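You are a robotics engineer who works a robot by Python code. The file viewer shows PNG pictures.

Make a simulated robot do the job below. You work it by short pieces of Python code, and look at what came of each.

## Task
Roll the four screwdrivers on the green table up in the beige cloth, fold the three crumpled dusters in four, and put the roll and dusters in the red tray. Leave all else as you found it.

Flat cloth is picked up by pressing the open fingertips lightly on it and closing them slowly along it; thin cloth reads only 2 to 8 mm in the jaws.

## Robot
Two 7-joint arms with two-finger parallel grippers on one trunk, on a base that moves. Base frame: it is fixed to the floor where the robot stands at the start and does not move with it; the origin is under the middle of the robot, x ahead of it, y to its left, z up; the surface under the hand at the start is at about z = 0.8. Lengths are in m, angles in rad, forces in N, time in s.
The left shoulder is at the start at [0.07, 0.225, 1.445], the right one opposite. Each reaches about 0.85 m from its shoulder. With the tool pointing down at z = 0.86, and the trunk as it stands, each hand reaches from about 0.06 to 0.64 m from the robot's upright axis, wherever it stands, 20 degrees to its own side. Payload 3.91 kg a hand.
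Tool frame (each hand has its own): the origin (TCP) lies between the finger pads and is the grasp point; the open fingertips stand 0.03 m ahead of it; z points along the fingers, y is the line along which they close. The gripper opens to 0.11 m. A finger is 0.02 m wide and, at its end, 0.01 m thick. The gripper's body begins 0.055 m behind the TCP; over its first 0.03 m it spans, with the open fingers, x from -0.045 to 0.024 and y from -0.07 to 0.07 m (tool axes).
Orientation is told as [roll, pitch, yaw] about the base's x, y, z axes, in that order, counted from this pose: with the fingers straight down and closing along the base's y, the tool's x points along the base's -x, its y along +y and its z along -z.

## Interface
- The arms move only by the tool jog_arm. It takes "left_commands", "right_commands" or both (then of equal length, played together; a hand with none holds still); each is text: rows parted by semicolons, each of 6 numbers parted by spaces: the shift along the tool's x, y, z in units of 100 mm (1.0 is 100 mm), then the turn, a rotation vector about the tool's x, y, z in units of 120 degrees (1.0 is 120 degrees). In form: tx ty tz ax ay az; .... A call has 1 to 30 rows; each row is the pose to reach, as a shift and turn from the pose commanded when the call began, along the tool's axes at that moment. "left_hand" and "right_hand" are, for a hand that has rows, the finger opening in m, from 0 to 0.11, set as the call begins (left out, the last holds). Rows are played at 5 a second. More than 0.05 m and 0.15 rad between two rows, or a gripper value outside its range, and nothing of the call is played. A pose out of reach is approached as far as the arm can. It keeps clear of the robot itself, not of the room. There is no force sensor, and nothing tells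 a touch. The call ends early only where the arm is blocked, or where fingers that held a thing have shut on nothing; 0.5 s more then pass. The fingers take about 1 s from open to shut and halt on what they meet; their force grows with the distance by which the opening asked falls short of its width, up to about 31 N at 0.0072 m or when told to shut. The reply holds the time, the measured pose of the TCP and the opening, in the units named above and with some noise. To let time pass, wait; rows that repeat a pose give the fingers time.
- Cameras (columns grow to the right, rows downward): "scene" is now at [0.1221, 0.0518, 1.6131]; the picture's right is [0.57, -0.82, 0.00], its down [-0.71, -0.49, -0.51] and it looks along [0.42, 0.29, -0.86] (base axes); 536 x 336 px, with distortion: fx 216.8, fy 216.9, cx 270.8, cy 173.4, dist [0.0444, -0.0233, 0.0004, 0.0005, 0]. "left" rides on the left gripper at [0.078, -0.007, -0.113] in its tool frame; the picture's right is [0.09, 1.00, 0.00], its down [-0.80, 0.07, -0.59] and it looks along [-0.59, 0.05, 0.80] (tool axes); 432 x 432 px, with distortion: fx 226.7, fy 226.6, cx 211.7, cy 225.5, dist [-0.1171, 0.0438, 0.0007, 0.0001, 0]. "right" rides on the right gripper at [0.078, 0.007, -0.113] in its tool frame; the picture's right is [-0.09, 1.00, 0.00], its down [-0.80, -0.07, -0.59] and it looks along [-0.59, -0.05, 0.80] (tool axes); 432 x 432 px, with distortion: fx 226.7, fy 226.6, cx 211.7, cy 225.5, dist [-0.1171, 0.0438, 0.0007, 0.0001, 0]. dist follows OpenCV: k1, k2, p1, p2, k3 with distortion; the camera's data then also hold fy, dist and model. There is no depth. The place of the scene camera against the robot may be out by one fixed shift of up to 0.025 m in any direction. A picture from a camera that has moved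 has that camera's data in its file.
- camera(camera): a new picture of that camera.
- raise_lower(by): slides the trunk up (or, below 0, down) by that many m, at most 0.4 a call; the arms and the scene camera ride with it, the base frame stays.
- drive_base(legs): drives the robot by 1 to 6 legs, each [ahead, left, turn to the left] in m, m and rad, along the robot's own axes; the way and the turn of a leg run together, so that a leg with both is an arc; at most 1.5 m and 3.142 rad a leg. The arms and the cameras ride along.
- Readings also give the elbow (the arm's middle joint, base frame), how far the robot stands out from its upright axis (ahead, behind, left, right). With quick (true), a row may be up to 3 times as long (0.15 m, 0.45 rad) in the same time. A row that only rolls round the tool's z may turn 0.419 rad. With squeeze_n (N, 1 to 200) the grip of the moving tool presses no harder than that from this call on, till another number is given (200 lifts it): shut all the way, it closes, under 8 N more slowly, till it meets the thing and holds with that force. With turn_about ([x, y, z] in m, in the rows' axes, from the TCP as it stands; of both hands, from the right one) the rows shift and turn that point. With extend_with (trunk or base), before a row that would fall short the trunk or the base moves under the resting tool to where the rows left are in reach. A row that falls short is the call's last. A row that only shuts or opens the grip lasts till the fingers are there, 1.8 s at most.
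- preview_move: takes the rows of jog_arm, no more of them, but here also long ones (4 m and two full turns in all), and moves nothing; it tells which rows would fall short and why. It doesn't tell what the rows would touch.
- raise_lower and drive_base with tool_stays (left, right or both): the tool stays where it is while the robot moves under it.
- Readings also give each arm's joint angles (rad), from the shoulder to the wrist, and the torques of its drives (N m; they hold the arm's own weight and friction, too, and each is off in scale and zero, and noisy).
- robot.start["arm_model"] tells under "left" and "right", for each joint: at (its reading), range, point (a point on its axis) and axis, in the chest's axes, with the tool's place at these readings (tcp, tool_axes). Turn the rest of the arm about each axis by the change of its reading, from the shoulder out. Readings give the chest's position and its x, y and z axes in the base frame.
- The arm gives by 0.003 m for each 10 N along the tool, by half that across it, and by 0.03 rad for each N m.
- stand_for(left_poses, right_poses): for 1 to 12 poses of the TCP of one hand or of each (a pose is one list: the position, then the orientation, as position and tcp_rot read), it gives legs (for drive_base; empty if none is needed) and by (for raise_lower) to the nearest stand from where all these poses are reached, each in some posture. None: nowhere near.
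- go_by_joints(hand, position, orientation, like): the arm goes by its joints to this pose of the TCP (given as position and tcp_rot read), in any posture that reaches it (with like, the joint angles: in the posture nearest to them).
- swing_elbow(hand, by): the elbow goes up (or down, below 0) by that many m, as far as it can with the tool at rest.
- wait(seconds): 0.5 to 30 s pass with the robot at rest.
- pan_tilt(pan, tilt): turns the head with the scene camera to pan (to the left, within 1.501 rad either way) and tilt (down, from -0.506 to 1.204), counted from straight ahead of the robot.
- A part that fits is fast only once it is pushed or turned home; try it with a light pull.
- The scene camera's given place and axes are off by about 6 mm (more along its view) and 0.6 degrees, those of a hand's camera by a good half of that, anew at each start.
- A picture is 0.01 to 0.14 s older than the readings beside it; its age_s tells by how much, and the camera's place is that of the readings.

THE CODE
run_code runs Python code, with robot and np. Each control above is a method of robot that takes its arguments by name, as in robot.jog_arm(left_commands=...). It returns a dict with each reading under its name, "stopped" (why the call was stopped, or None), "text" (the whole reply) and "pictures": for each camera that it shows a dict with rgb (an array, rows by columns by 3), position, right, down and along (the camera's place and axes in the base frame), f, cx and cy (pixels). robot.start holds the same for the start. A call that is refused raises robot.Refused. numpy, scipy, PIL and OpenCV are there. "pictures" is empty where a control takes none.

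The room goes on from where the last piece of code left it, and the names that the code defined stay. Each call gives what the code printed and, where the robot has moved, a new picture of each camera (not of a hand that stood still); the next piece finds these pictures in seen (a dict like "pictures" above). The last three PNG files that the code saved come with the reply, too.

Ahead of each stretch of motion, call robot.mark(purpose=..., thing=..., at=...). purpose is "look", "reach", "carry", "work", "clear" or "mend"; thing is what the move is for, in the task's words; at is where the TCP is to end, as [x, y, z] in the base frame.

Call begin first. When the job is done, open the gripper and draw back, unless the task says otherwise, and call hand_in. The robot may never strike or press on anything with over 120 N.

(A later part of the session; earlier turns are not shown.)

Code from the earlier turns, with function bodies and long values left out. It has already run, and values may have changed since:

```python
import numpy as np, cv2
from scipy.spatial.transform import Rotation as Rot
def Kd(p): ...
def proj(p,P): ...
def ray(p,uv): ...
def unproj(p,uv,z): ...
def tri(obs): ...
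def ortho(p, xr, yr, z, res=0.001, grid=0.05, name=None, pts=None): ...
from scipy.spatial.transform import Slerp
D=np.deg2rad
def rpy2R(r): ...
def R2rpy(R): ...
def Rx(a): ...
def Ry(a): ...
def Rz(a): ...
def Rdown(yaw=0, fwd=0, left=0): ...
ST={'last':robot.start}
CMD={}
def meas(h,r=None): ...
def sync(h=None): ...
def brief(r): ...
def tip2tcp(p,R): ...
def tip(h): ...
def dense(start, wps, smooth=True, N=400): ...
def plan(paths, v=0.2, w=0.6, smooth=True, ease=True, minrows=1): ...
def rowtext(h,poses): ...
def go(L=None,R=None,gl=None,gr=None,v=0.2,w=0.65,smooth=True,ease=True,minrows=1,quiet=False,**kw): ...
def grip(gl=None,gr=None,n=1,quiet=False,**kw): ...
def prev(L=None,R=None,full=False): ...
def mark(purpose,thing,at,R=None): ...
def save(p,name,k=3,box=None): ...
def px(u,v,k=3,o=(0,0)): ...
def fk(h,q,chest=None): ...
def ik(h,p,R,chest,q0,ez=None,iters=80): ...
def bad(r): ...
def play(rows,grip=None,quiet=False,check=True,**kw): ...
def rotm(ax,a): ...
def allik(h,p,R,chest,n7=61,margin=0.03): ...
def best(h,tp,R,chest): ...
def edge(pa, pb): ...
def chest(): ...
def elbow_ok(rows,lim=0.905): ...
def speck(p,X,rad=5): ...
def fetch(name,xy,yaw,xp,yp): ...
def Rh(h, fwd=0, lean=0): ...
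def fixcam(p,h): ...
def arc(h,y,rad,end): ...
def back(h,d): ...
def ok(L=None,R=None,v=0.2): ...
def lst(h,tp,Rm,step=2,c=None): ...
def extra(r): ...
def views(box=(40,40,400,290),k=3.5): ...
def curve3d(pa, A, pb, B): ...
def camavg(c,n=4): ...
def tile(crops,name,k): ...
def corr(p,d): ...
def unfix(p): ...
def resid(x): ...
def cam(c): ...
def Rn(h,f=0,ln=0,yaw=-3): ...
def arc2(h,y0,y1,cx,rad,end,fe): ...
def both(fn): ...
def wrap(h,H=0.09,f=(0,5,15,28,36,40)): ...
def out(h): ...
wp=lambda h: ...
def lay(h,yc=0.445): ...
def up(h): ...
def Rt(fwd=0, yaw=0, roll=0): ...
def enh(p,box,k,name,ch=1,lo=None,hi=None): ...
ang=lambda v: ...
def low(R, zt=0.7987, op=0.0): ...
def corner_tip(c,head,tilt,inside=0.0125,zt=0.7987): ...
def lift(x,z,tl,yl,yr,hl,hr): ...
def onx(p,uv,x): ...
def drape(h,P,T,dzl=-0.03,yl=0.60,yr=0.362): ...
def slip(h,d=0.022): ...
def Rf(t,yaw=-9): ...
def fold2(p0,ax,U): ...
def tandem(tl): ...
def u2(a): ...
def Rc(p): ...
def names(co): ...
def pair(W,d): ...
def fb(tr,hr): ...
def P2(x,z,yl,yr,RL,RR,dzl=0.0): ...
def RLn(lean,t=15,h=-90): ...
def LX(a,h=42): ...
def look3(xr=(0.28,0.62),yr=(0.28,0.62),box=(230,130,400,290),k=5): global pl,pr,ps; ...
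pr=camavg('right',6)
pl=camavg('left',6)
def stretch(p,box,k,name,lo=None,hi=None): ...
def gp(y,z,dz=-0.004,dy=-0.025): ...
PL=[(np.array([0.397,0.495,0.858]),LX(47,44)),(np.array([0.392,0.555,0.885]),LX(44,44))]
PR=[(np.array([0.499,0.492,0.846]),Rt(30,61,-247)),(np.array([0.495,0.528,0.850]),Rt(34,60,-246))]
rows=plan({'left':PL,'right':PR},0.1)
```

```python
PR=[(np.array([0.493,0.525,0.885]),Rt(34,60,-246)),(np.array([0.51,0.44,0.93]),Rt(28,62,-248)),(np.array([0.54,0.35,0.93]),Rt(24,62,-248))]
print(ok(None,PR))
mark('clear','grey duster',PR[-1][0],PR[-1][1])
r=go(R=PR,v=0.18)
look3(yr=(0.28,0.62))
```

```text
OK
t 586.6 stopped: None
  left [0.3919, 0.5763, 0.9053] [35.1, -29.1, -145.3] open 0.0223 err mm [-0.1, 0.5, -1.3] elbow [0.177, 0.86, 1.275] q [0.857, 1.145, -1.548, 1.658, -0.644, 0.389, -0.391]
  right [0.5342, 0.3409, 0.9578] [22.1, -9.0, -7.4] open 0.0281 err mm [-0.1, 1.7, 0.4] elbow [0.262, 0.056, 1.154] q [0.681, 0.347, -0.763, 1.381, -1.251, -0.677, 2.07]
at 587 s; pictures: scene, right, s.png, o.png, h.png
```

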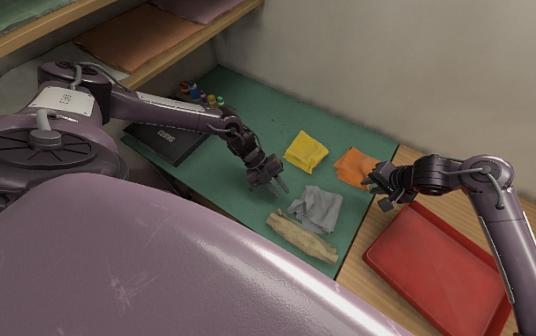

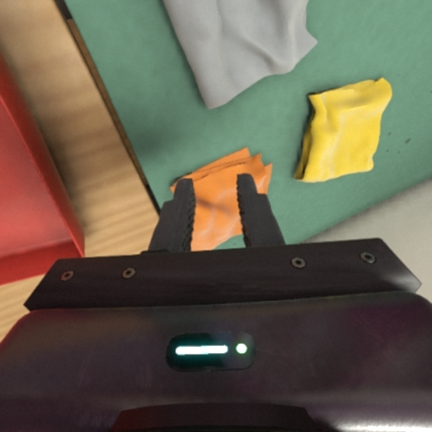

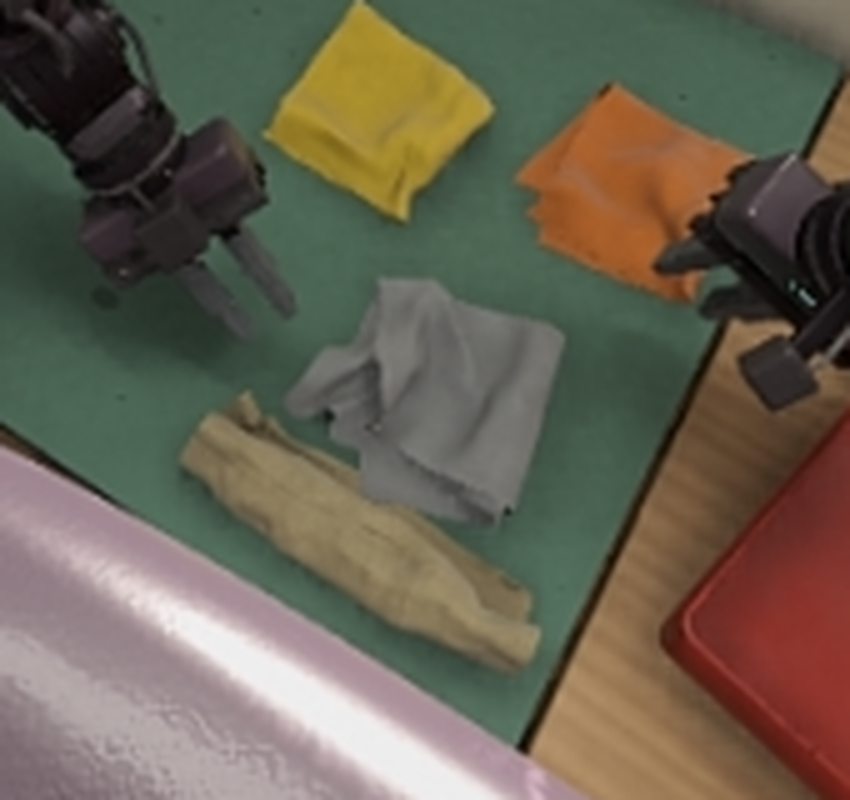

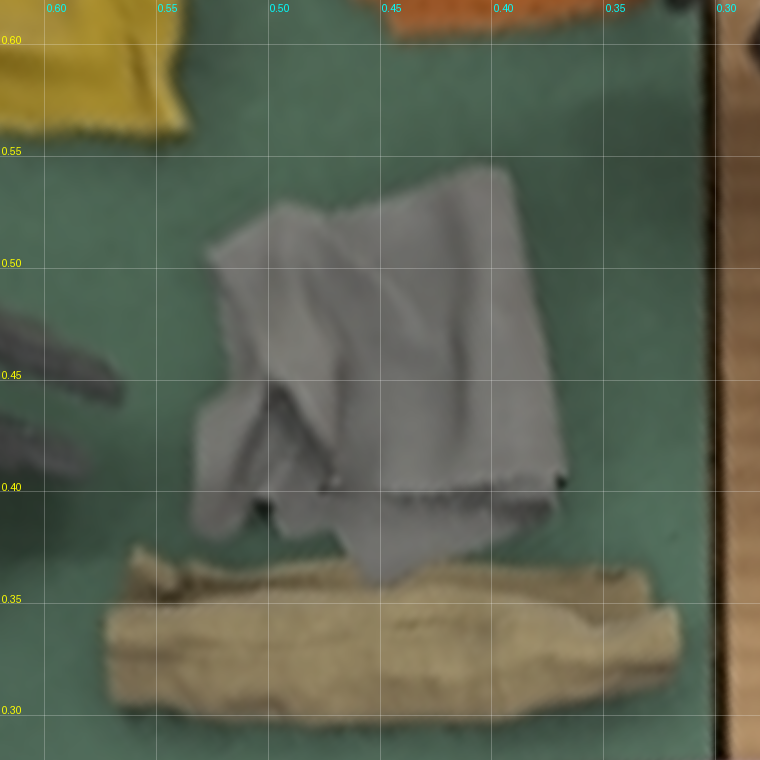

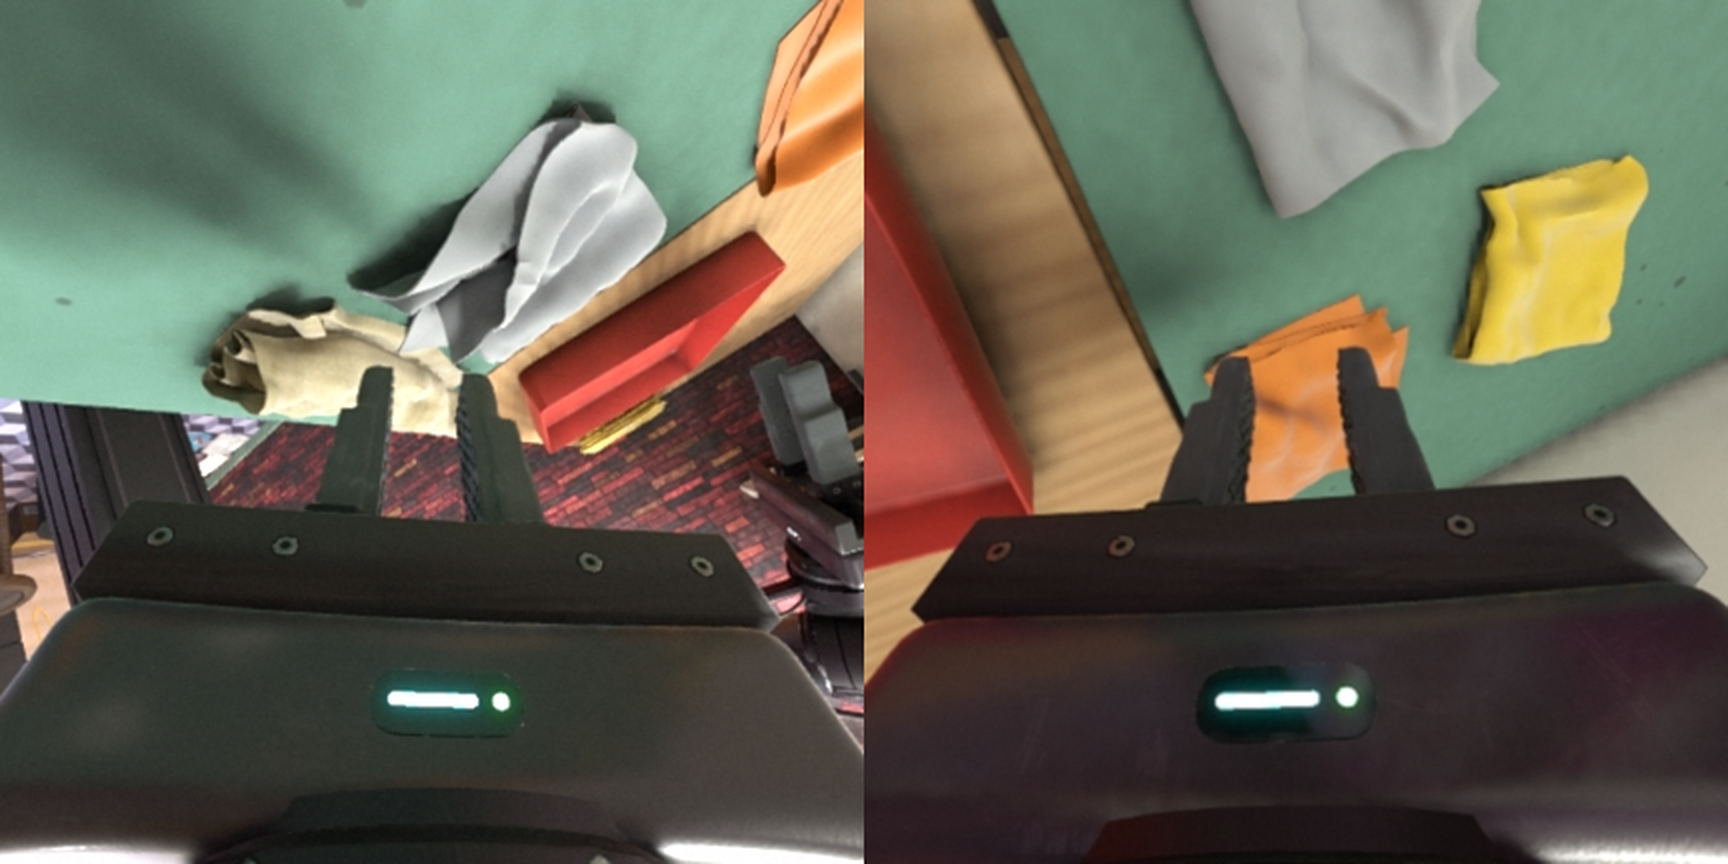

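```python
pr=camavg('right',4); ps=camavg('scene',6)
save(pr,'a.png',3,(0,0,432,270)); save(ps,'b.png',5,(350,190,536,336))
ortho(ps,(0.25,0.72),(-0.22,0.32),0.85,0.0006,0.05,'o.png')
for z in (0.803,0.81,0.82): print(z,np.round(unproj(pr,(210.5,107.5),z),3),np.round(unproj(ps,(342.4,196.6),z),3))
```

```text
0.803 [[0.534 0.402 0.803]] [[0.545 0.394 0.803]]
0.81 [[0.531 0.399 0.81 ]] [[0.541 0.394 0.81 ]]
0.82 [[0.527 0.396 0.82 ]] [[0.535 0.394 0.82 ]]
at 587 s; pictures: a.png, b.png, o.png
```

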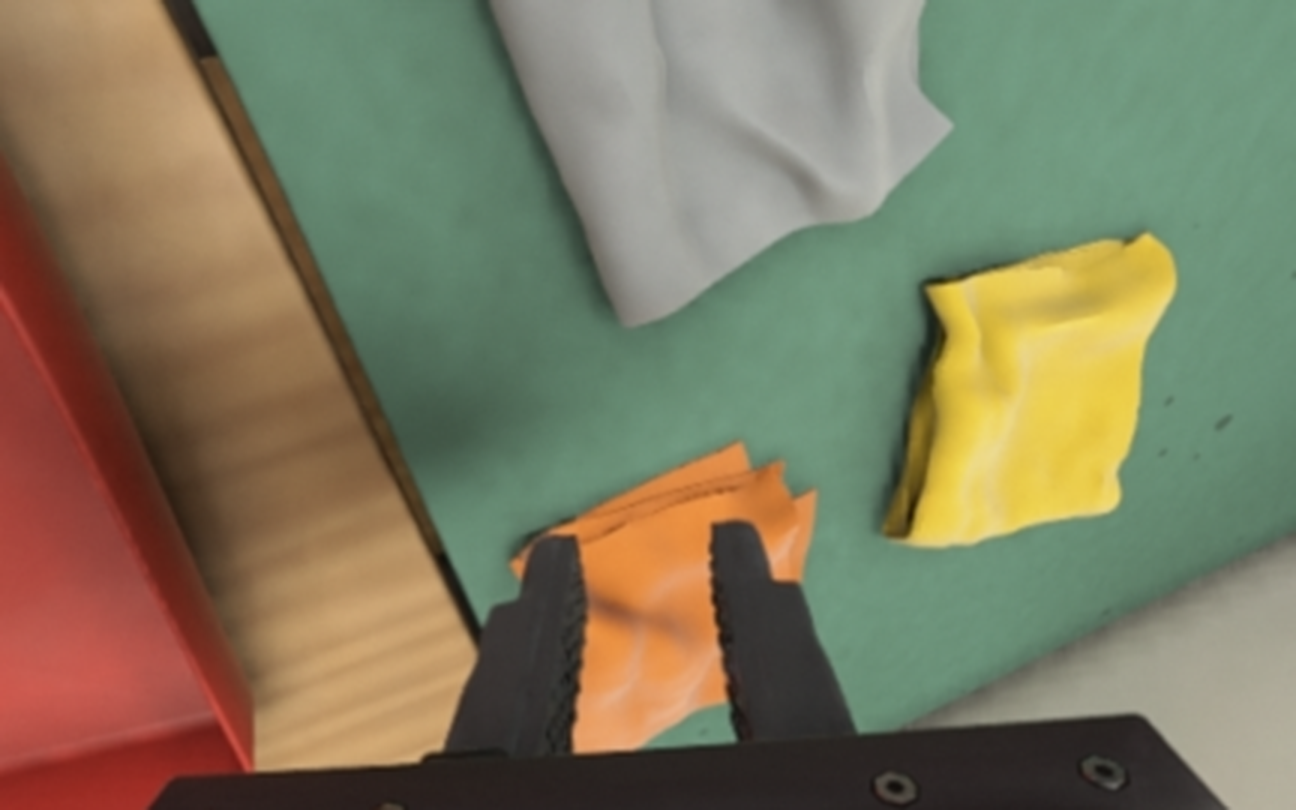

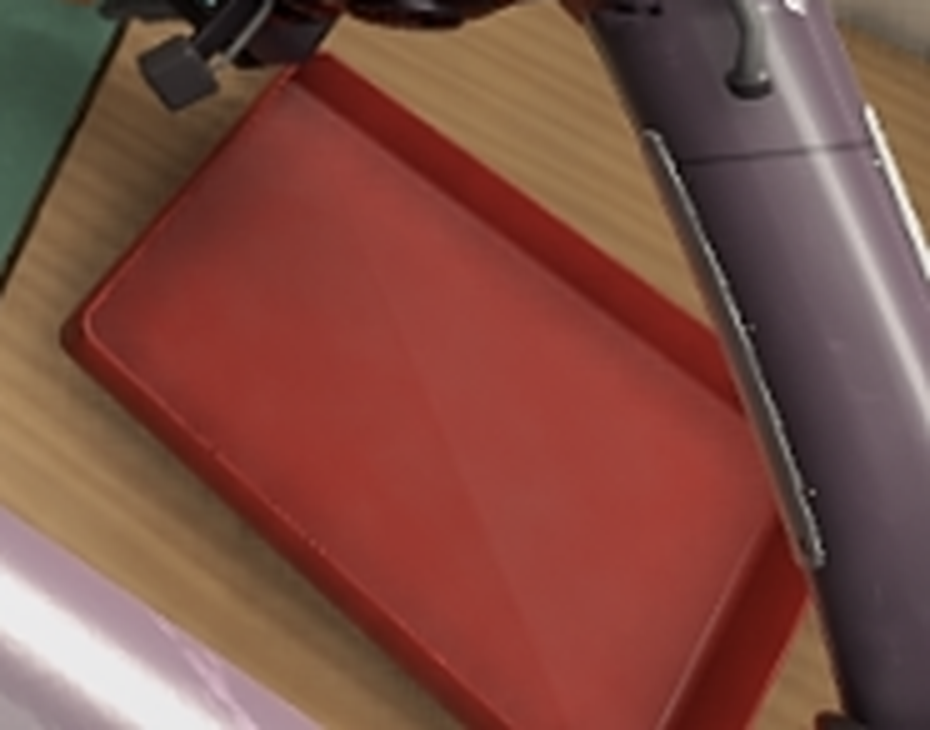

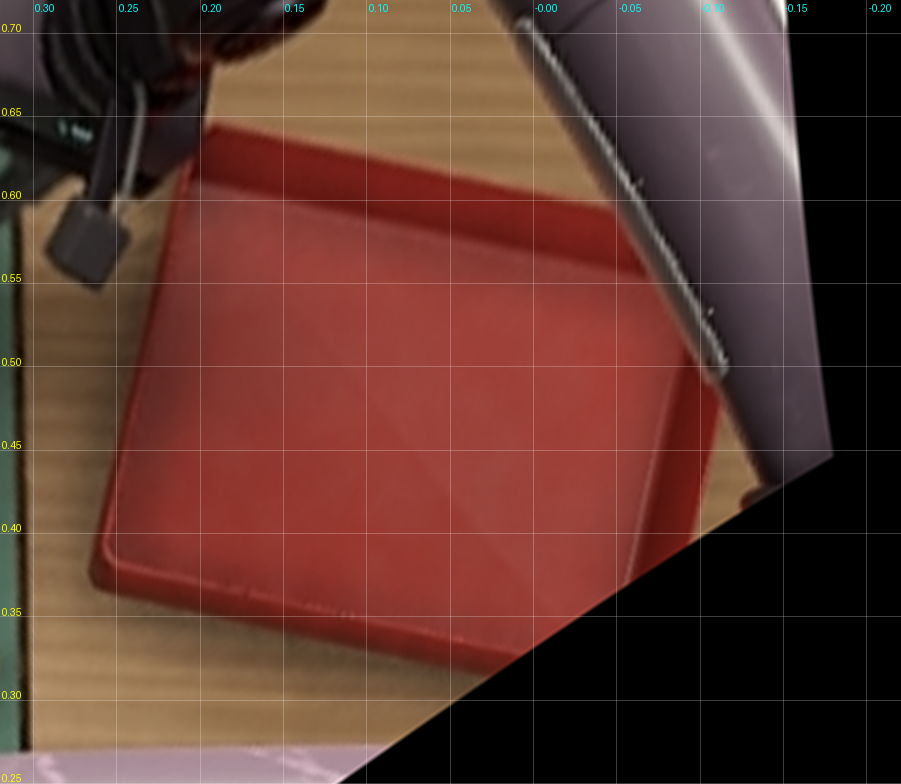

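```python
TC=np.array([0.473,0.057]); TA=-12.0
def T2(a,b): return TC+a*u2(TA)[:2]+b*u2(TA+90)[:2]      # tray axes: a far, b left
print([np.round(T2(a,b),3) for a,b in [(-.133,.168),(.133,.168),(.133,-.168),(-.133,-.168)]])
A=np.array([0.530,0.397]); inn=u2(147)[:2]
P=np.r_[A+0.012*inn,0.801]
for t in (0,8,15):
    Rg=Rt(t,57,0); Rp=Rt(t,33,0)
    end=np.r_[T2(0.095,-0.130),0.815]; st=np.r_[end[:2]-0.19*u2(-57)[:2],1.01]
    print(t,ok(None,[(P+[0,0,0.04],Rg),(P,Rg),(P+np.r_[0.06*inn,0.12],Rg),(P+np.r_[0.06*inn,0.24],Rg),(st+[0,0.05,0.05],Rp),(st,Rp),(end,Rp)]))
print(chest(), ST['last'].keys())
```

```text
[array([0.378, 0.249]), array([0.638, 0.194]), array([ 0.568, -0.135]), array([ 0.308, -0.08 ])]
0 [30] right hand would fall short: row 12, 13, 14, 15, 16, 17, 18, 19, 20, 21, 22, 23, 24, 25 (row 12: the arm would meet the robot's body; short by 0.009 m
8 [30] right hand would fall short: row 12, 13, 14, 15, 16, 17, 18, 19, 20, 21, 22, 23, 24, 25 (row 12: the arm would meet the robot's body; short by 0.004 m
15 [30] right hand would fall short: row 15, 16, 17, 18, 19, 20, 21, 22, 23, 24, 25, 26, 27 (row 15: the arm would meet the robot's body; short by 0.026 m and
[0.0054 0.3713 1.3675] dict_keys(['stopped', 'text', 'clock', 'left_position', 'left_tcp_rot', 'left_opening', 'left_joint angles', 'left_joint torques', 'left_elbow', 'right_position', 'right_tcp_rot', 'right_opening', 'right_joint angles', 'right_joint torques', 'right_elbow', "right joints allow a turn about the tool's z of", 'trunk travel left (down, up)', 'robot x, y, heading', 'stands out', 'chest position', 'chest axes', 'head pan, tilt', 'pictures'])
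at 587 s; pictures: scene
```

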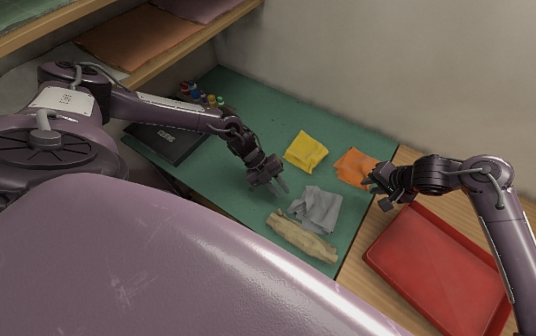

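```python
print(ST['last']['text'])
c0=chest().copy()
def row(name,h,tp,Rs,chs=(1.28,1.32,1.367,1.41,1.445)):
    for lab,Rm in Rs:
        print('%-16s %-10s'%(name,lab),' '.join(best(h,np.array(tp,float),Rm,np.r_[c0[:2],z]) for z in chs))
row('grey pick','right',P,[(t,Rt(t,57,0)) for t in (0,15,30)])
row('grey high','right',[0.48,0.40,1.06],[(t,Rt(t,57,0)) for t in (0,15,30)])
row('tray high','right',[0.44,0.07,1.07],[(t,Rt(t,33,0)) for t in (0,15,30,45)])
row('tray end','right',end,[(t,Rt(t,33,0)) for t in (0,15,30,45)])
row('orange','right',[0.72,0.34,0.8],[(t,Rt(t,45,0)) for t in (25,35,45,55)])
row('yellow','right',[0.69,0.545,0.8],[(t,Rt(t,45,0)) for t in (35,45,55)])
```

```text
clock: 586.6
left_position: [0.3919, 0.5763, 0.9053]
left_tcp_rot: [0.613, -0.508, -2.536]
left_opening: 0.0223
left_joint angles: [0.857, 1.145, -1.548, 1.658, -0.644, 0.389, -0.391]
left_joint torques: [12.16, 7.88, 6.75, 2.19, 0.45, 0.41, -0.09]
left_elbow: [0.177, 0.86, 1.275]
right_position: [0.5342, 0.3409, 0.9578]
right_tcp_rot: [0.386, -0.157, -0.129]
right_opening: 0.0281
right_joint angles: [0.681, 0.347, -0.763, 1.381, -1.251, -0.677, 2.07]
right_joint torques: [15.58, -0.99, 5.02, 6.44, 0.68, 0.15, -0.02]
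right_elbow: [0.262, 0.056, 1.154]
right joints allow a turn about the tool's z of: [1.571, -6.109]
trunk travel left (down, up): [-0.862, 0.078]
robot x, y, heading: [0.0021, 0.3717, -0.003]
stands out: [0.57, 0.26, 0.56, 0.39]
chest position: [0.0054, 0.3713, 1.3675]
chest axes: [[1.0, 0.0014, -0.0038], [-0.0014, 1.0, -0.0012], [0.0038, 0.0012, 1.0]]
head pan, tilt: [0.607, 1.037]
grey pick        0          m0.28 z1.22 m0.26 z1.12 m0.23 z1.16 m0.12 z1.18    --   
grey pick        15         m0.58 z1.21 m0.56 z1.21 m0.53 z1.18 m0.45 z1.21 m0.32 z1.22
grey pick        30         m0.82 z1.16 m0.80 z1.16 m0.73 z1.18 m0.65 z1.20 m0.55 z1.22
grey high        0          m0.40 z1.44 m0.40 z1.46 m0.38 z1.48 m0.35 z1.50 m0.34 z1.47
grey high        15         m0.43 z1.41 m0.49 z1.43 m0.49 z1.46 m0.45 z1.43 m0.55 z1.46
grey high        30         m0.52 z1.39 m0.53 z1.36 m0.58 z1.41 m0.64 z1.40 m0.67 z1.38
tray high        0             --       --       --    m0.17 z1.44 m0.30 z1.48
tray high        15         m0.31 z1.46 m0.31 z1.50 m0.27 z1.54 m0.33 z1.40 m0.37 z1.46
tray high        30         m0.24 z1.27 m0.25 z1.36 m0.27 z1.46 m0.37 z1.34 m0.43 z1.32
tray high        45         m0.16 z1.29 m0.20 z1.29 m0.25 z1.54 m0.32 z1.40 m0.39 z1.54
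tray end         0          m0.44 z1.25 m0.48 z1.26 m0.51 z1.26 m0.48 z1.19    --   
tray end         15         m0.56 z1.22 m0.66 z1.25 m0.77 z1.27 m0.64 z1.28 m0.43 z1.29
tray end         30         m0.89 z1.22 m0.92 z1.24 m0.92 z1.26 m0.74 z1.27 m0.50 z1.28
tray end         45         m0.92 z1.21 m0.92 z1.22 m0.89 z1.24 m0.62 z1.24    --   
orange           25         m0.19 z1.14    --       --       --       --   
orange           35         m0.47 z1.17    --       --       --       --   
orange           45         m0.62 z1.14 m0.35 z1.17    --       --       --   
orange           55         m0.68 z1.12 m0.33 z1.15    --       --       --   
yellow           35            --       --       --       --       --   
yellow           45            --       --       --       --       --   
yellow           55            --       --       --       --       --
at 587 s; pictures: none, as the robot has not moved
```

```python
def full(L=None,R=None,v=0.2):
    paths={}
    if L is not None: paths['left']=L
    if R is not None: paths['right']=R
    rows=plan(paths,v); n=len(next(iter(rows.values())))
    idx=np.unique(np.round(np.linspace(0,n-1,min(n,30))).astype(int))
    t=robot.preview_move(**{h+'_commands':rowtext(h,[rows[h][i] for i in idx]) for h in rows})['text']
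    if 'every row is in reach' in t: return 'OK'
    import re
    m=re.search(r'\(row (\d+)',t); s=''
    if m:
        i=idx[int(m.group(1))-1]
        for h in rows: s+=' %s %s'%(h,np.round(rows[h][i][0]+0.03*rows[h][i][1][:,2],3))
    return t[:520]+s
for t in (20,25,30,35,40):
    Rg=Rt(t,57,0); Rp=Rt(t,33,0)
    end=np.r_[T2(0.095,-0.125),0.815]; st=np.r_[end[:2]-0.19*u2(-57)[:2],1.02]
    print(t,full(None,[(P+[0,0,0.04],Rg),(P,Rg),(P+np.r_[0.04*inn,0.12],Rg),(np.array([0.49,0.39,1.05]),Rg),(np.array([0.47,0.22,1.07]),Rt(t,42,0)),(st+[0,0.02,0.03],Rp),(end,Rp)]))
```

```text
20 right hand would fall short: row 15, 16, 17, 18, 19, 20, 21, 22, 23, 24, 25, 26, 27, 28, 29 (row 15: the arm would meet the robot's body; short by 0.017 m and 0.0 rad; another posture of the arm reaches the last pose; with extend_with the robot looks for a place from which the rows are in reach) right [0.491 0.422 0.887]
25 right hand would fall short: row 16, 17, 18, 19, 20, 21, 22, 23, 24, 25, 26, 27, 28, 29 (row 16: the arm would meet the robot's body; short by 0.037 m and 0.0 rad; another posture of the arm reaches the last pose; with extend_with the robot looks for a place from which the rows are in reach) right [0.486 0.425 0.926]
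30 right hand would fall short: row 16, 17, 18, 19, 20, 21, 22, 23, 24, 25, 26, 27, 28, 29 (row 16: the arm would meet the robot's body; short by 0.028 m and 0.0 rad; another posture of the arm reaches the last pose; with extend_with the robot looks for a place from which the rows are in reach) right [0.486 0.425 0.925]
35 right hand would fall short: row 16, 17, 18, 19, 20, 21, 22, 23, 24, 25, 26, 27, 28, 29 (row 16: the arm would meet the robot's body; short by 0.02 m and 0.0 rad; another posture of the arm reaches the last pose; with extend_with the robot looks for a place from which the rows are in reach) right [0.486 0.425 0.925]
40 right hand would fall short: row 16, 17, 18, 19, 20, 21, 22, 23, 24, 25, 26, 27, 28, 29 (row 16: the arm would meet the robot's body; short by 0.014 m and 0.0 rad; another posture of the arm reaches the last pose; with extend_with the robot looks for a place from which the rows are in reach) right [0.486 0.425 0.924]
at 587 s; pictures: scene
```

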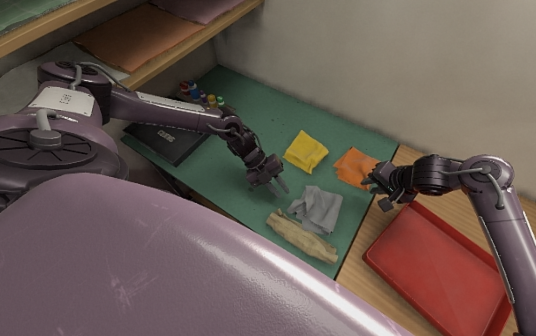

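```python
for tp,Rm,lab in [((0.42,0.70,0.93),LX(30,30),'a'),((0.50,0.70,0.93),Rt(25,0,0),'b'),((0.45,0.68,0.92),Rt(15,0,0),'c'),((0.40,0.70,0.90),Rt(10,-20,0),'d'),((0.52,0.68,0.90),Rt(25,-10,0),'e')]:
    wp=[(np.array(tp),Rm)]
    rows=plan({'left':wp},0.2)
    print(lab,full(wp,None),round(elbow_ok(rows['left'][::2]+rows['left'][-1:]),3))
LW=(np.array([0.50,0.70,0.92]),Rt(25,-10,0))
for t in (15,20,25,30,35):
    Rg=Rt(t,57,0); Rp=Rt(t,33,0)
    end=np.r_[T2(0.095,-0.125),0.815]; st=np.r_[end[:2]-0.19*u2(-57)[:2],1.02]
    w=[(P+[0,0,0.04],Rg),(P,Rg),(P+np.r_[0.04*inn,0.12],Rg),(np.array([0.49,0.39,1.05]),Rg),(np.array([0.47,0.22,1.07]),Rt(t,42,0)),(st+[0,0.02,0.03],Rp),(end,Rp)]
    print(t,full([LW]*len(w),w))
```

```text
a OK 0.878
b OK 0.873
c OK 0.865
d OK 0.876
e OK 0.859
15 right hand would fall short: row 15, 16, 17, 18, 19, 20, 21, 22, 23, 24, 25, 26, 27, 28 (row 15: the arm would meet the robot's body; short by 0.035 m and 0.0 rad; another posture of the arm reaches the last pose; with extend_with the robot looks for a place from which the rows are in reach) left [0.5  0.7  0.92] right [0.491 0.422 0.886]
20 right hand would fall short: row 15, 16, 17, 18, 19, 20, 21, 22, 23, 24, 25, 26, 27, 28, 29 (row 15: the arm would meet the robot's body; short by 0.017 m and 0.0 rad; another posture of the arm reaches the last pose; with extend_with the robot looks for a place from which the rows are in reach) left [0.5  0.7  0.92] right [0.491 0.422 0.887]
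25 right hand would fall short: row 16, 17, 18, 19, 20, 21, 22, 23, 24, 25, 26, 27, 28, 29 (row 16: the arm would meet the robot's body; short by 0.037 m and 0.0 rad; another posture of the arm reaches the last pose; with extend_with the robot looks for a place from which the rows are in reach) left [0.5  0.7  0.92] right [0.486 0.425 0.926]
30 right hand would fall short: row 16, 17, 18, 19, 20, 21, 22, 23, 24, 25, 26, 27, 28, 29 (row 16: the arm would meet the robot's body; short by 0.028 m and 0.0 rad; another posture of the arm reaches the last pose; with extend_with the robot looks for a place from which the rows are in reach) left [0.5  0.7  0.92] right [0.486 0.425 0.925]
35 right hand would fall short: row 16, 17, 18, 19, 20, 21, 22, 23, 24, 25, 26, 27, 28, 29 (row 16: the arm would meet the robot's body; short by 0.02 m and 0.0 rad; another posture of the arm reaches the last pose; with extend_with the robot looks for a place from which the rows are in reach) left [0.5  0.7  0.92] right [0.486 0.425 0.925]
at 587 s; pictures: scene
```

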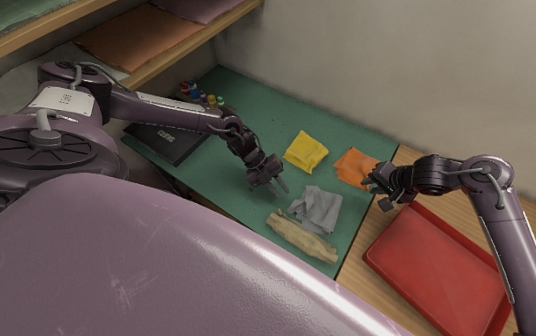

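```python
tG=20
Rg=Rt(tG,57,0)
Rmid=Slerp([0,1],Rot.from_matrix([CMD['right'][1],Rg]))(0.6).as_matrix()
PR=[(np.array([0.53,0.375,0.895]),Rmid),(P+[0,0,0.045],Rg)]
Lmid=Slerp([0,1],Rot.from_matrix([CMD['left'][1],LW[1]]))(0.5).as_matrix()
PL=[(np.array([0.44,0.65,0.91]),Lmid),LW]
print(full(PL,PR)); rows=plan({'left':PL,'right':PR},0.2); print(len(rows['left']),elbow_ok(rows['left'][::2]))
mark('reach','grey duster',PR[-1][0],Rg)
r=go(L=PL,R=PR,gr=0.04,v=0.2)
look3(yr=(0.28,0.62))
```

```text
OK
19 0.8733401836791223
t 590.3 stopped: None
  left [0.4874, 0.703, 0.9452] [0.4, 25.0, 170.4] open 0.0223 err mm [-0.1, 0.8, -2.0] elbow [0.168, 0.875, 1.321] q [1.15, 1.265, -1.698, 1.81, -0.634, -0.349, -1.381]
  right [0.5144, 0.3959, 0.8742] [0.2, 19.7, -122.7] open 0.04 err mm [0.1, 1.0, 0.0] elbow [0.154, 0.194, 1.083] q [0.222, -0.143, -0.305, 1.288, -0.447, -1.234, 2.908]
at 590 s; pictures: scene, right, left, s.png, o.png, h.png
```

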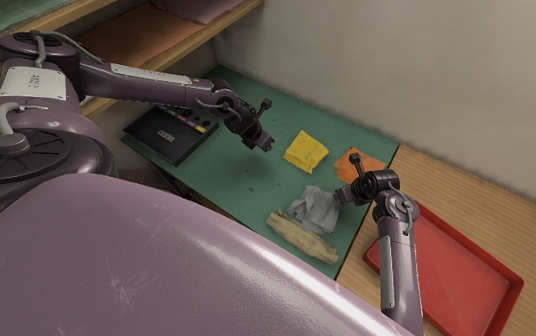

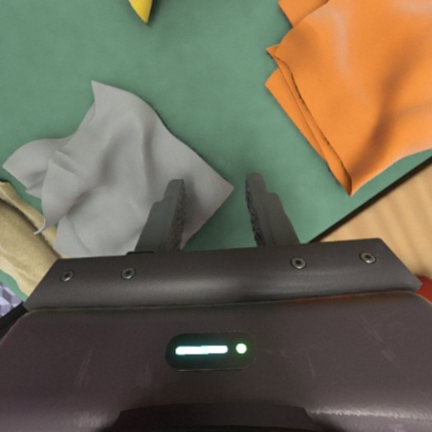

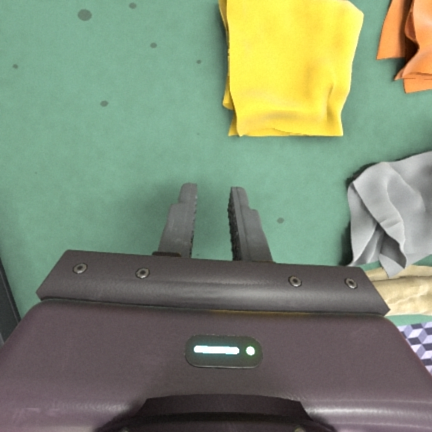

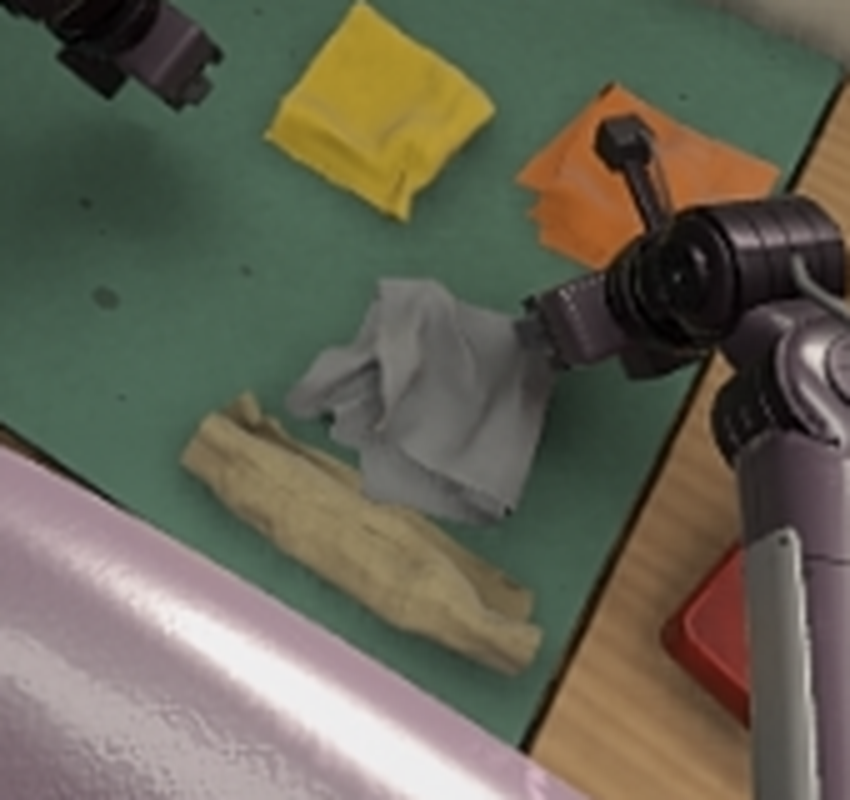

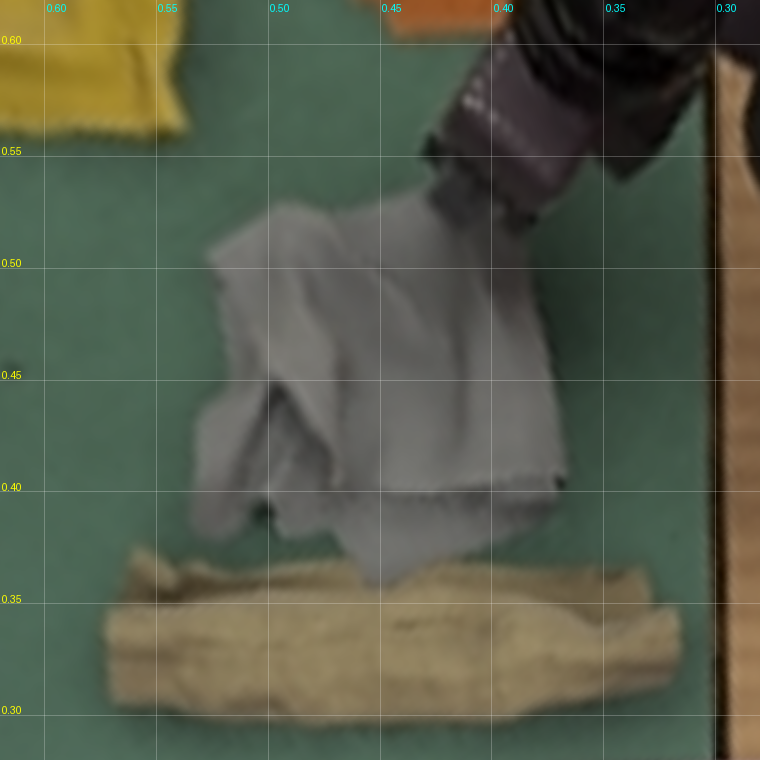

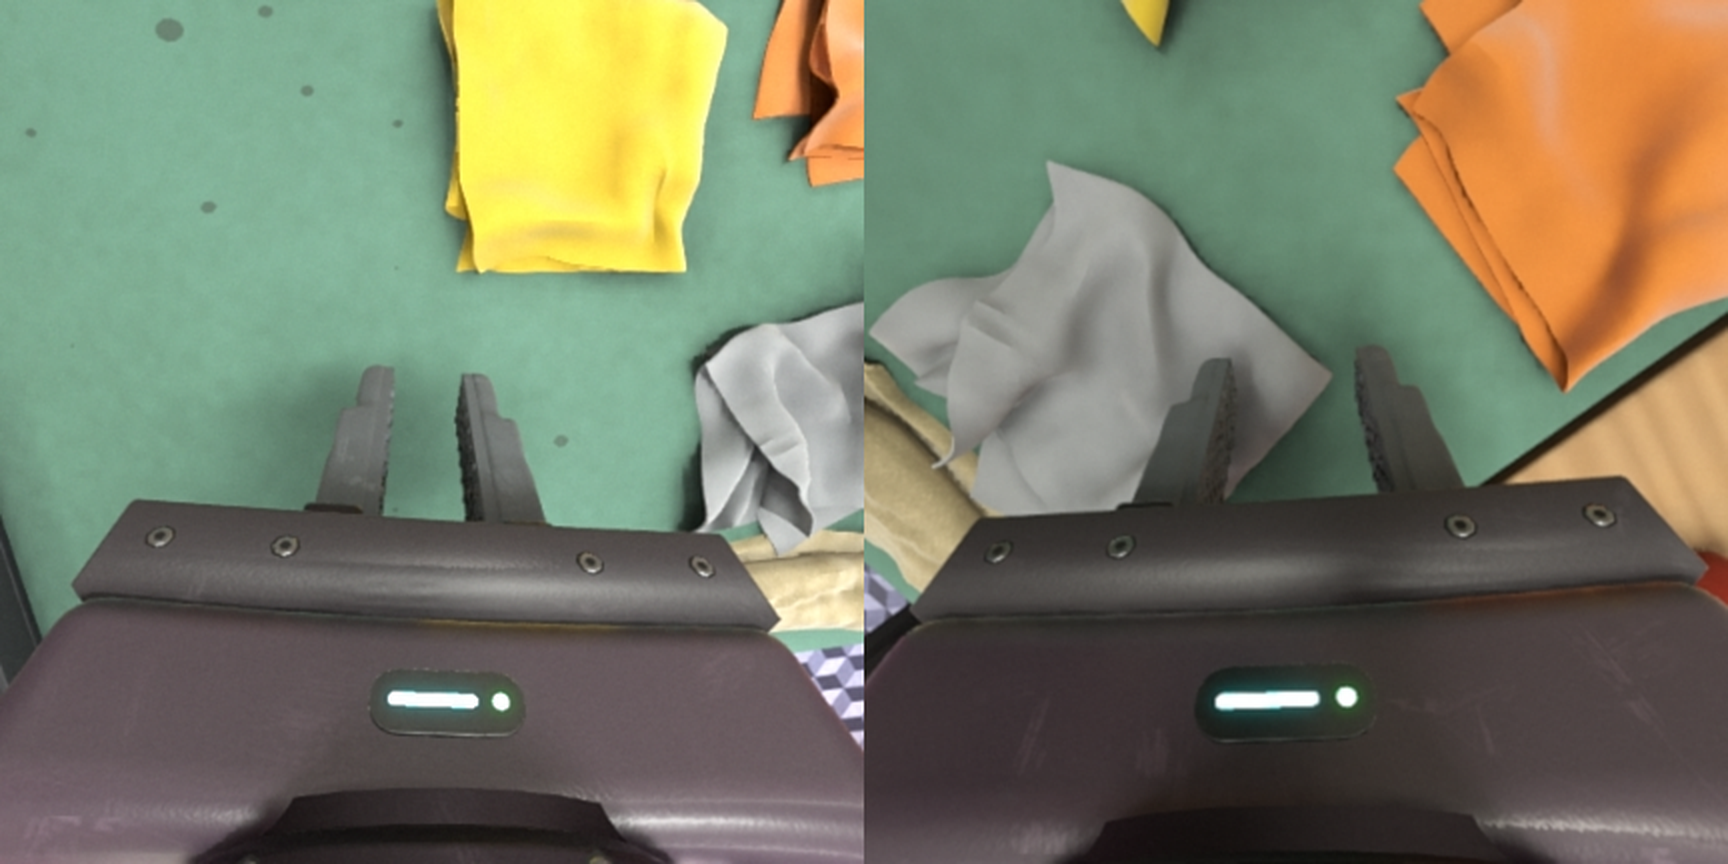

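```python
for z in (0.803,0.81,0.82): print(z,np.round(unproj(pr,((1333-864)/2,376/2),z),3))
def carry_w(t,rl=0,zt=1.05):
    Rg=Rt(t,57,rl); Rp=Rt(t,33,rl)
    end=np.r_[T2(0.095,-0.125),0.815]; st=np.r_[end[:2]-0.19*u2(-57)[:2],1.02]
    return [(P+[0,0,0.04],Rg),(P,Rg),(P+np.r_[0.04*inn,0.12],Rg),(np.array([0.49,0.39,zt]),Rg),(np.array([0.47,0.22,1.07]),Rt(t,42,rl)),(st+[0,0.02,0.03],Rp),(end,Rp)]
for t in (15,20,25,30,35):
    print(t,full(None,carry_w(t)))
for t in (15,20,25,30):
    print('flip',t,full(None,[(P+[0,0,0.05],Rt(t,57,90))]+carry_w(t,180)))
```

```text
0.803 [[0.53  0.391 0.803]]
0.81 [[0.53  0.392 0.81 ]]
0.82 [[0.531 0.394 0.82 ]]
15 right hand would fall short: row 4, 5, 6, 7, 8, 9, 10, 11, 12, 13, 14, 15, 16, 17, 18, 19, 20, 21, 22, 23 (row 4: the arm would meet the robot's body; short by 0.01 m and 0.0 rad; another posture of the arm reaches the last pose; with extend_with the robot looks for a place from which the rows are in reach) right [0.497 0.418 0.864]
20 right hand would fall short: row 4, 5, 6, 7, 8, 9, 10, 11, 12, 13, 14, 15, 16, 17, 18, 19, 20, 21, 22, 23 (row 4: the arm would meet the robot's body; short by 0.02 m and 0.0 rad; another posture of the arm reaches the last pose; with extend_with the robot looks for a place from which the rows are in reach) right [0.491 0.422 0.889]
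25 right hand would fall short: row 5, 6, 7, 8, 9, 10, 11, 12, 13, 14, 15, 16, 17, 18, 19, 20, 21, 22, 23, 24 (row 5: the arm would meet the robot's body; short by 0.013 m and 0.0 rad; another posture of the arm reaches the last pose; with extend_with the robot looks for a place from which the rows are in reach) right [0.488 0.424 0.901]
30 right hand would fall short: row 6, 7, 8, 9, 10, 11, 12, 13, 14, 15, 16, 17, 18, 19, 20, 21, 22, 23, 24, 25 (row 6: the arm would meet the robot's body; short by 0.013 m and 0.0 rad; another posture of the arm reaches the last pose; with extend_with the robot looks for a place from which the rows are in reach) right [0.487 0.425 0.909]
35 right hand would fall short: row 7, 8, 9, 10, 11, 12, 13, 14, 15, 16, 17, 18, 19, 20, 21, 22, 23, 24, 25 (row 7: the arm would meet the robot's body; short by 0.022 m and 0.0 rad; another posture of the arm reaches the last pose; with extend_with the robot looks for a place from which the rows are in reach) right [0.486 0.425 0.925]
flip 15 right hand would fall short: row 16, 17, 18, 19, 20, 21, 22, 23, 24, 25, 26, 27, 28, 29, 30 (row 16: the arm would meet the robot's body; short by 0.005 m and 3.019 rad; another posture of the arm reaches the last pose; with extend_with the robot looks for a place from which the rows are in reach) right [0.52  0.404 0.833]
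flip 20 right hand would fall short: row 16, 17, 18, 19, 20, 21, 22, 23, 24, 25, 26, 27, 28, 29, 30 (row 16: the arm would meet the robot's body; short by 0.005 m and 3.002 rad; another posture of the arm reaches the last pose; with extend_with the robot looks for a place from which the rows are in reach) right [0.52  0.404 0.833]
flip 25 right hand would fall short: row 16, 17, 18, 19, 20, 21, 22, 23, 24, 25, 26, 27, 28, 29 (row 16: the arm would meet the robot's body; short by 0.005 m and 3.002 rad; another posture of the arm reaches the last pose; with extend_with the robot looks for a place from which the rows are in reach) right [0.52  0.404 0.834]
flip 30 right hand would fall short: row 16, 17, 18, 19, 20, 21, 22, 23, 24, 25, 26, 27, 28 (row 16: the arm would meet the robot's body; short by 0.005 m and 3.002 rad; another posture of the arm reaches the last pose; with extend_with the robot looks for a place from which the rows are in reach) right [0.52  0.404 0.835]
at 590 s; pictures: scene
```

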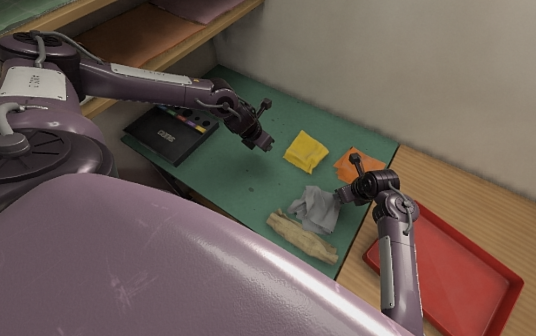

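```python
def RA(t,apex,lean=0):
    # closing along the direction 'apex'; tilt t toward apex+90; lean: fingers tipped toward the apex direction
    ax=np.r_[u2(apex+90)[:2],0]
    return Rot.from_rotvec(-np.radians(lean)*ax).as_matrix()@Rt(t,apex+90,0)
print(RA(0,33,20)[:,2], u2(33))
A=np.array([0.531,0.393]); P=np.r_[A+0.012*inn,0.801]
for t in (10,15,20):
  for ln in (10,25):
    end=np.r_[T2(0.095,0.128),0.815]; st=np.r_[end[:2]-0.20*u2(33)[:2],1.02]
    w=[(P,RA(t,-33)),(P+np.r_[0.015*inn,0.06],RA(t,-28)),(np.array([0.50,0.39,0.96]),RA(t,-10,ln*0.5)),(np.array([0.49,0.33,1.06]),RA(t,10,ln)),(np.array([0.46,0.16,1.075]),RA(t,25,ln)),(st,RA(t,33,ln)),(end,RA(t,33,ln))]
    print(t,ln,full(None,w))
```

```text
[ 0.28684223  0.18627752 -0.93969262] [0.83867057 0.54463904 0.        ]
10 10 right hand would fall short: row 3, 4, 5, 6, 7, 8, 9, 10, 11, 12, 13, 14, 15, 16, 17, 18, 19, 20, 21, 22 (row 3: the arm would meet the robot's body; short by 0.01 m and 0.017 rad; another posture of the arm reaches the last pose; with extend_with the robot looks for a place from which the rows are in reach) right [0.513 0.405 0.834]
10 25 right hand would fall short: row 3, 4, 5, 6, 8, 15, 16, 17, 18, 19, 20, 21, 22, 23, 24, 25, 26, 27 (row 3: the arm would meet the robot's body; short by 0.008 m and 0.017 rad; another posture of the arm reaches the last pose; with extend_with the robot looks for a place from which the rows are in reach) right [0.513 0.405 0.833]
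15 10 right hand would fall short: row 4, 5, 6, 7, 8, 9, 10, 11, 12, 13, 14, 15, 16, 17, 18, 19, 20, 21, 22 (row 4: the arm would meet the robot's body; short by 0.028 m and 0.07 rad; another posture of the arm reaches the last pose; with extend_with the robot looks for a place from which the rows are in reach) right [0.506 0.406 0.888]
15 25 right hand would fall short: row 6, 7, 8, 9, 10, 11, 12, 13, 14, 15, 16, 17, 18, 19, 20, 21, 22 (row 6: the arm would meet the robot's body; short by 0.031 m and 0.122 rad; another posture of the arm reaches the last pose; with extend_with the robot looks for a place from which the rows are in reach) right [0.501 0.394 0.944]
20 10 right hand would fall short: row 4, 5, 6, 7, 8, 9, 10, 11, 12, 13, 14, 15, 16, 17, 18, 19, 20, 21, 22, 23 (row 4: the arm would meet the robot's body; short by 0.034 m and 0.105 rad; another posture of the arm reaches the last pose; with extend_with the robot looks for a place from which the rows are in reach) right [0.505 0.406 0.891]
20 25 right hand would fall short: row 6, 7, 8, 9, 10, 11, 12, 13, 14, 15, 16, 17, 18, 19, 20, 21, 22, 23 (row 6: the arm would meet the robot's body; short by 0.029 m and 0.105 rad; another posture of the arm reaches the last pose; with extend_with the robot looks for a place from which the rows are in reach) right [0.501 0.394 0.946]
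at 590 s; pictures: scene
```

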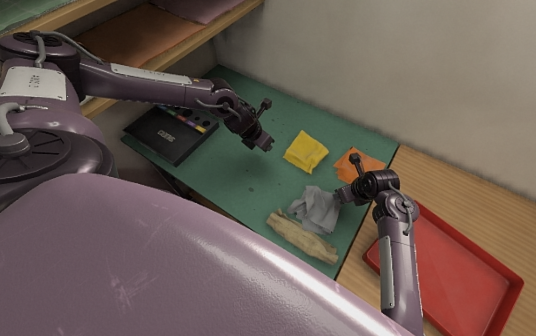

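```python
def rowtext(h,poses):
    p0,Rb=CMD[h]; out=[]; prev=np.zeros(3)
    for p,R in poses:
        v=Rot.from_matrix(Rb.T@R).as_rotvec(); a=np.linalg.norm(v)
        if a>1e-6:
            v2=v*(a-2*np.pi)/a
            if np.linalg.norm(v2-prev)<np.linalg.norm(v-prev): v=v2
        prev=v
        out.append(' '.join('%.5f'%x for x in np.r_[Rb.T@(p-p0)*10,v/D(120)]))
    return '; '.join(out)
for t in (10,15,20,25):
    print('flip',t,full(None,[(tip('right'),Rt(20,57,90))]+carry_w(t,180)))
```

```text
flip 10 OK
flip 15 OK
flip 20 OK
flip 25 OK
at 590 s; pictures: scene
```

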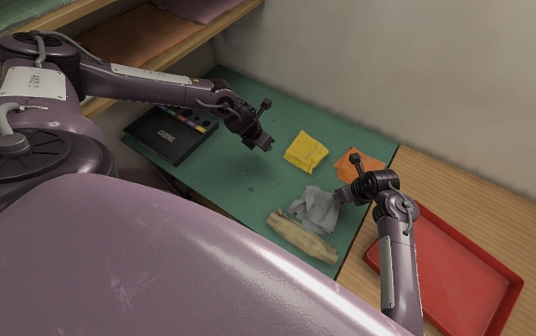

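```python
tG=13; Rg=Rt(tG,57,180)
p0=CMD['right'][0].copy()
rows=[(p0,Rt(20,57,a)) for a in (12,34,57,80,103,126,149,168)]
mark('mend','grey duster',P+[0,0,0.022],Rg)
r=play({'right':rows},quiet=True)
r=go(R=[(P+[0,0,0.024],Rg)],v=0.1)
pr=camavg('right',3); save(pr,'a.png',3,(0,0,432,280))
print(proj(pr,np.array([[0.531,0.393,0.812]]))*3)
```

```text
t 593.6 stopped: None
  left [0.4871, 0.7025, 0.9455] [0.5, 25.0, 170.5] open 0.0223 err mm [-0.4, 0.3, -1.7] elbow [0.168, 0.875, 1.321] q [1.15, 1.267, -1.698, 1.813, -0.632, -0.349, -1.381]
  right [0.5171, 0.3948, 0.8546] [-0.1, -13.0, 57.3] open 0.04 err mm [-0.2, 0.9, 0.4] elbow [0.288, 0.124, 1.161] q [0.78, 0.131, -1.105, 0.99, -1.021, -0.682, 0.935]
[[592.95616291 534.24168137]]
at 594 s; pictures: scene, right, a.png
```

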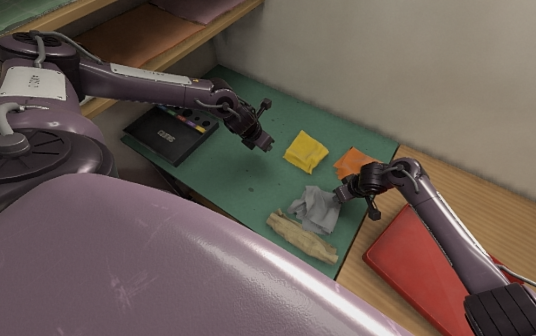

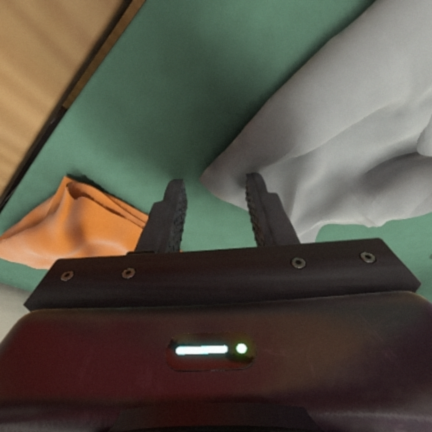

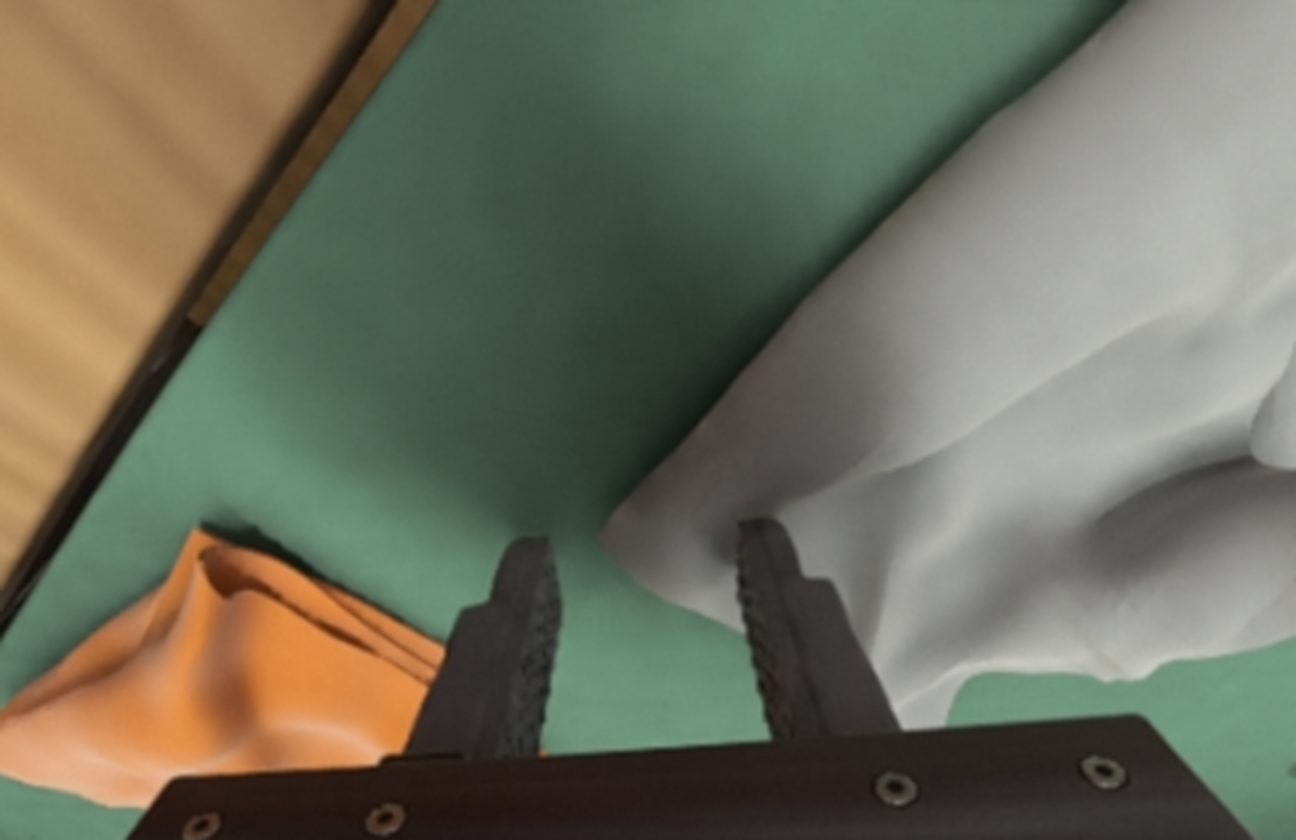

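```python
P1=P+np.r_[0.003*inn,0]; P1[2]=0.8025
mark('reach','grey duster',P1,Rg)
r=go(R=[(P1,Rg)],v=0.06)
P2=P1+np.r_[0.012*inn,0.0]
tcp=lambda p,R_: p-0.03*R_[:,2]
rows=[(tcp(P1,Rg),Rg),(tcp(P1+(P2-P1)*0.5,Rg),Rg),(tcp(P2,Rg),Rg),(tcp(P2,Rg),Rg)]
r=play({'right':rows},{'right':0.0},squeeze_n=20)
pr=camavg('right',3); save(pr,'a.png',3,(0,0,432,280))
```

```text
t 594.6 stopped: None
  left [0.4869, 0.7029, 0.9456] [0.5, 25.0, 170.5] open 0.0223 err mm [-0.6, 0.7, -1.6] elbow [0.168, 0.875, 1.321] q [1.15, 1.267, -1.698, 1.812, -0.632, -0.349, -1.381]
  right [0.5151, 0.3974, 0.8348] [0.0, -13.2, 57.2] open 0.0398 err mm [0.4, 1.9, 3.1] elbow [0.285, 0.131, 1.158] q [0.768, 0.108, -1.129, 0.927, -0.953, -0.656, 0.883]
t 597.9 stopped: None
  left [0.4871, 0.7027, 0.9454] [0.5, 25.0, 170.5] open 0.0223 err mm [-0.4, 0.5, -1.8] elbow [0.168, 0.875, 1.321] q [1.148, 1.267, -1.698, 1.812, -0.632, -0.349, -1.381]
  right [0.5068, 0.4042, 0.8351] [-0.7, -13.3, 57.2] open 0.0037 err mm [2.1, 2.2, 3.4] elbow [0.281, 0.13, 1.154] q [0.75, 0.112, -1.138, 0.969, -0.942, -0.686, 0.904]
at 598 s; pictures: scene, right, a.png
```

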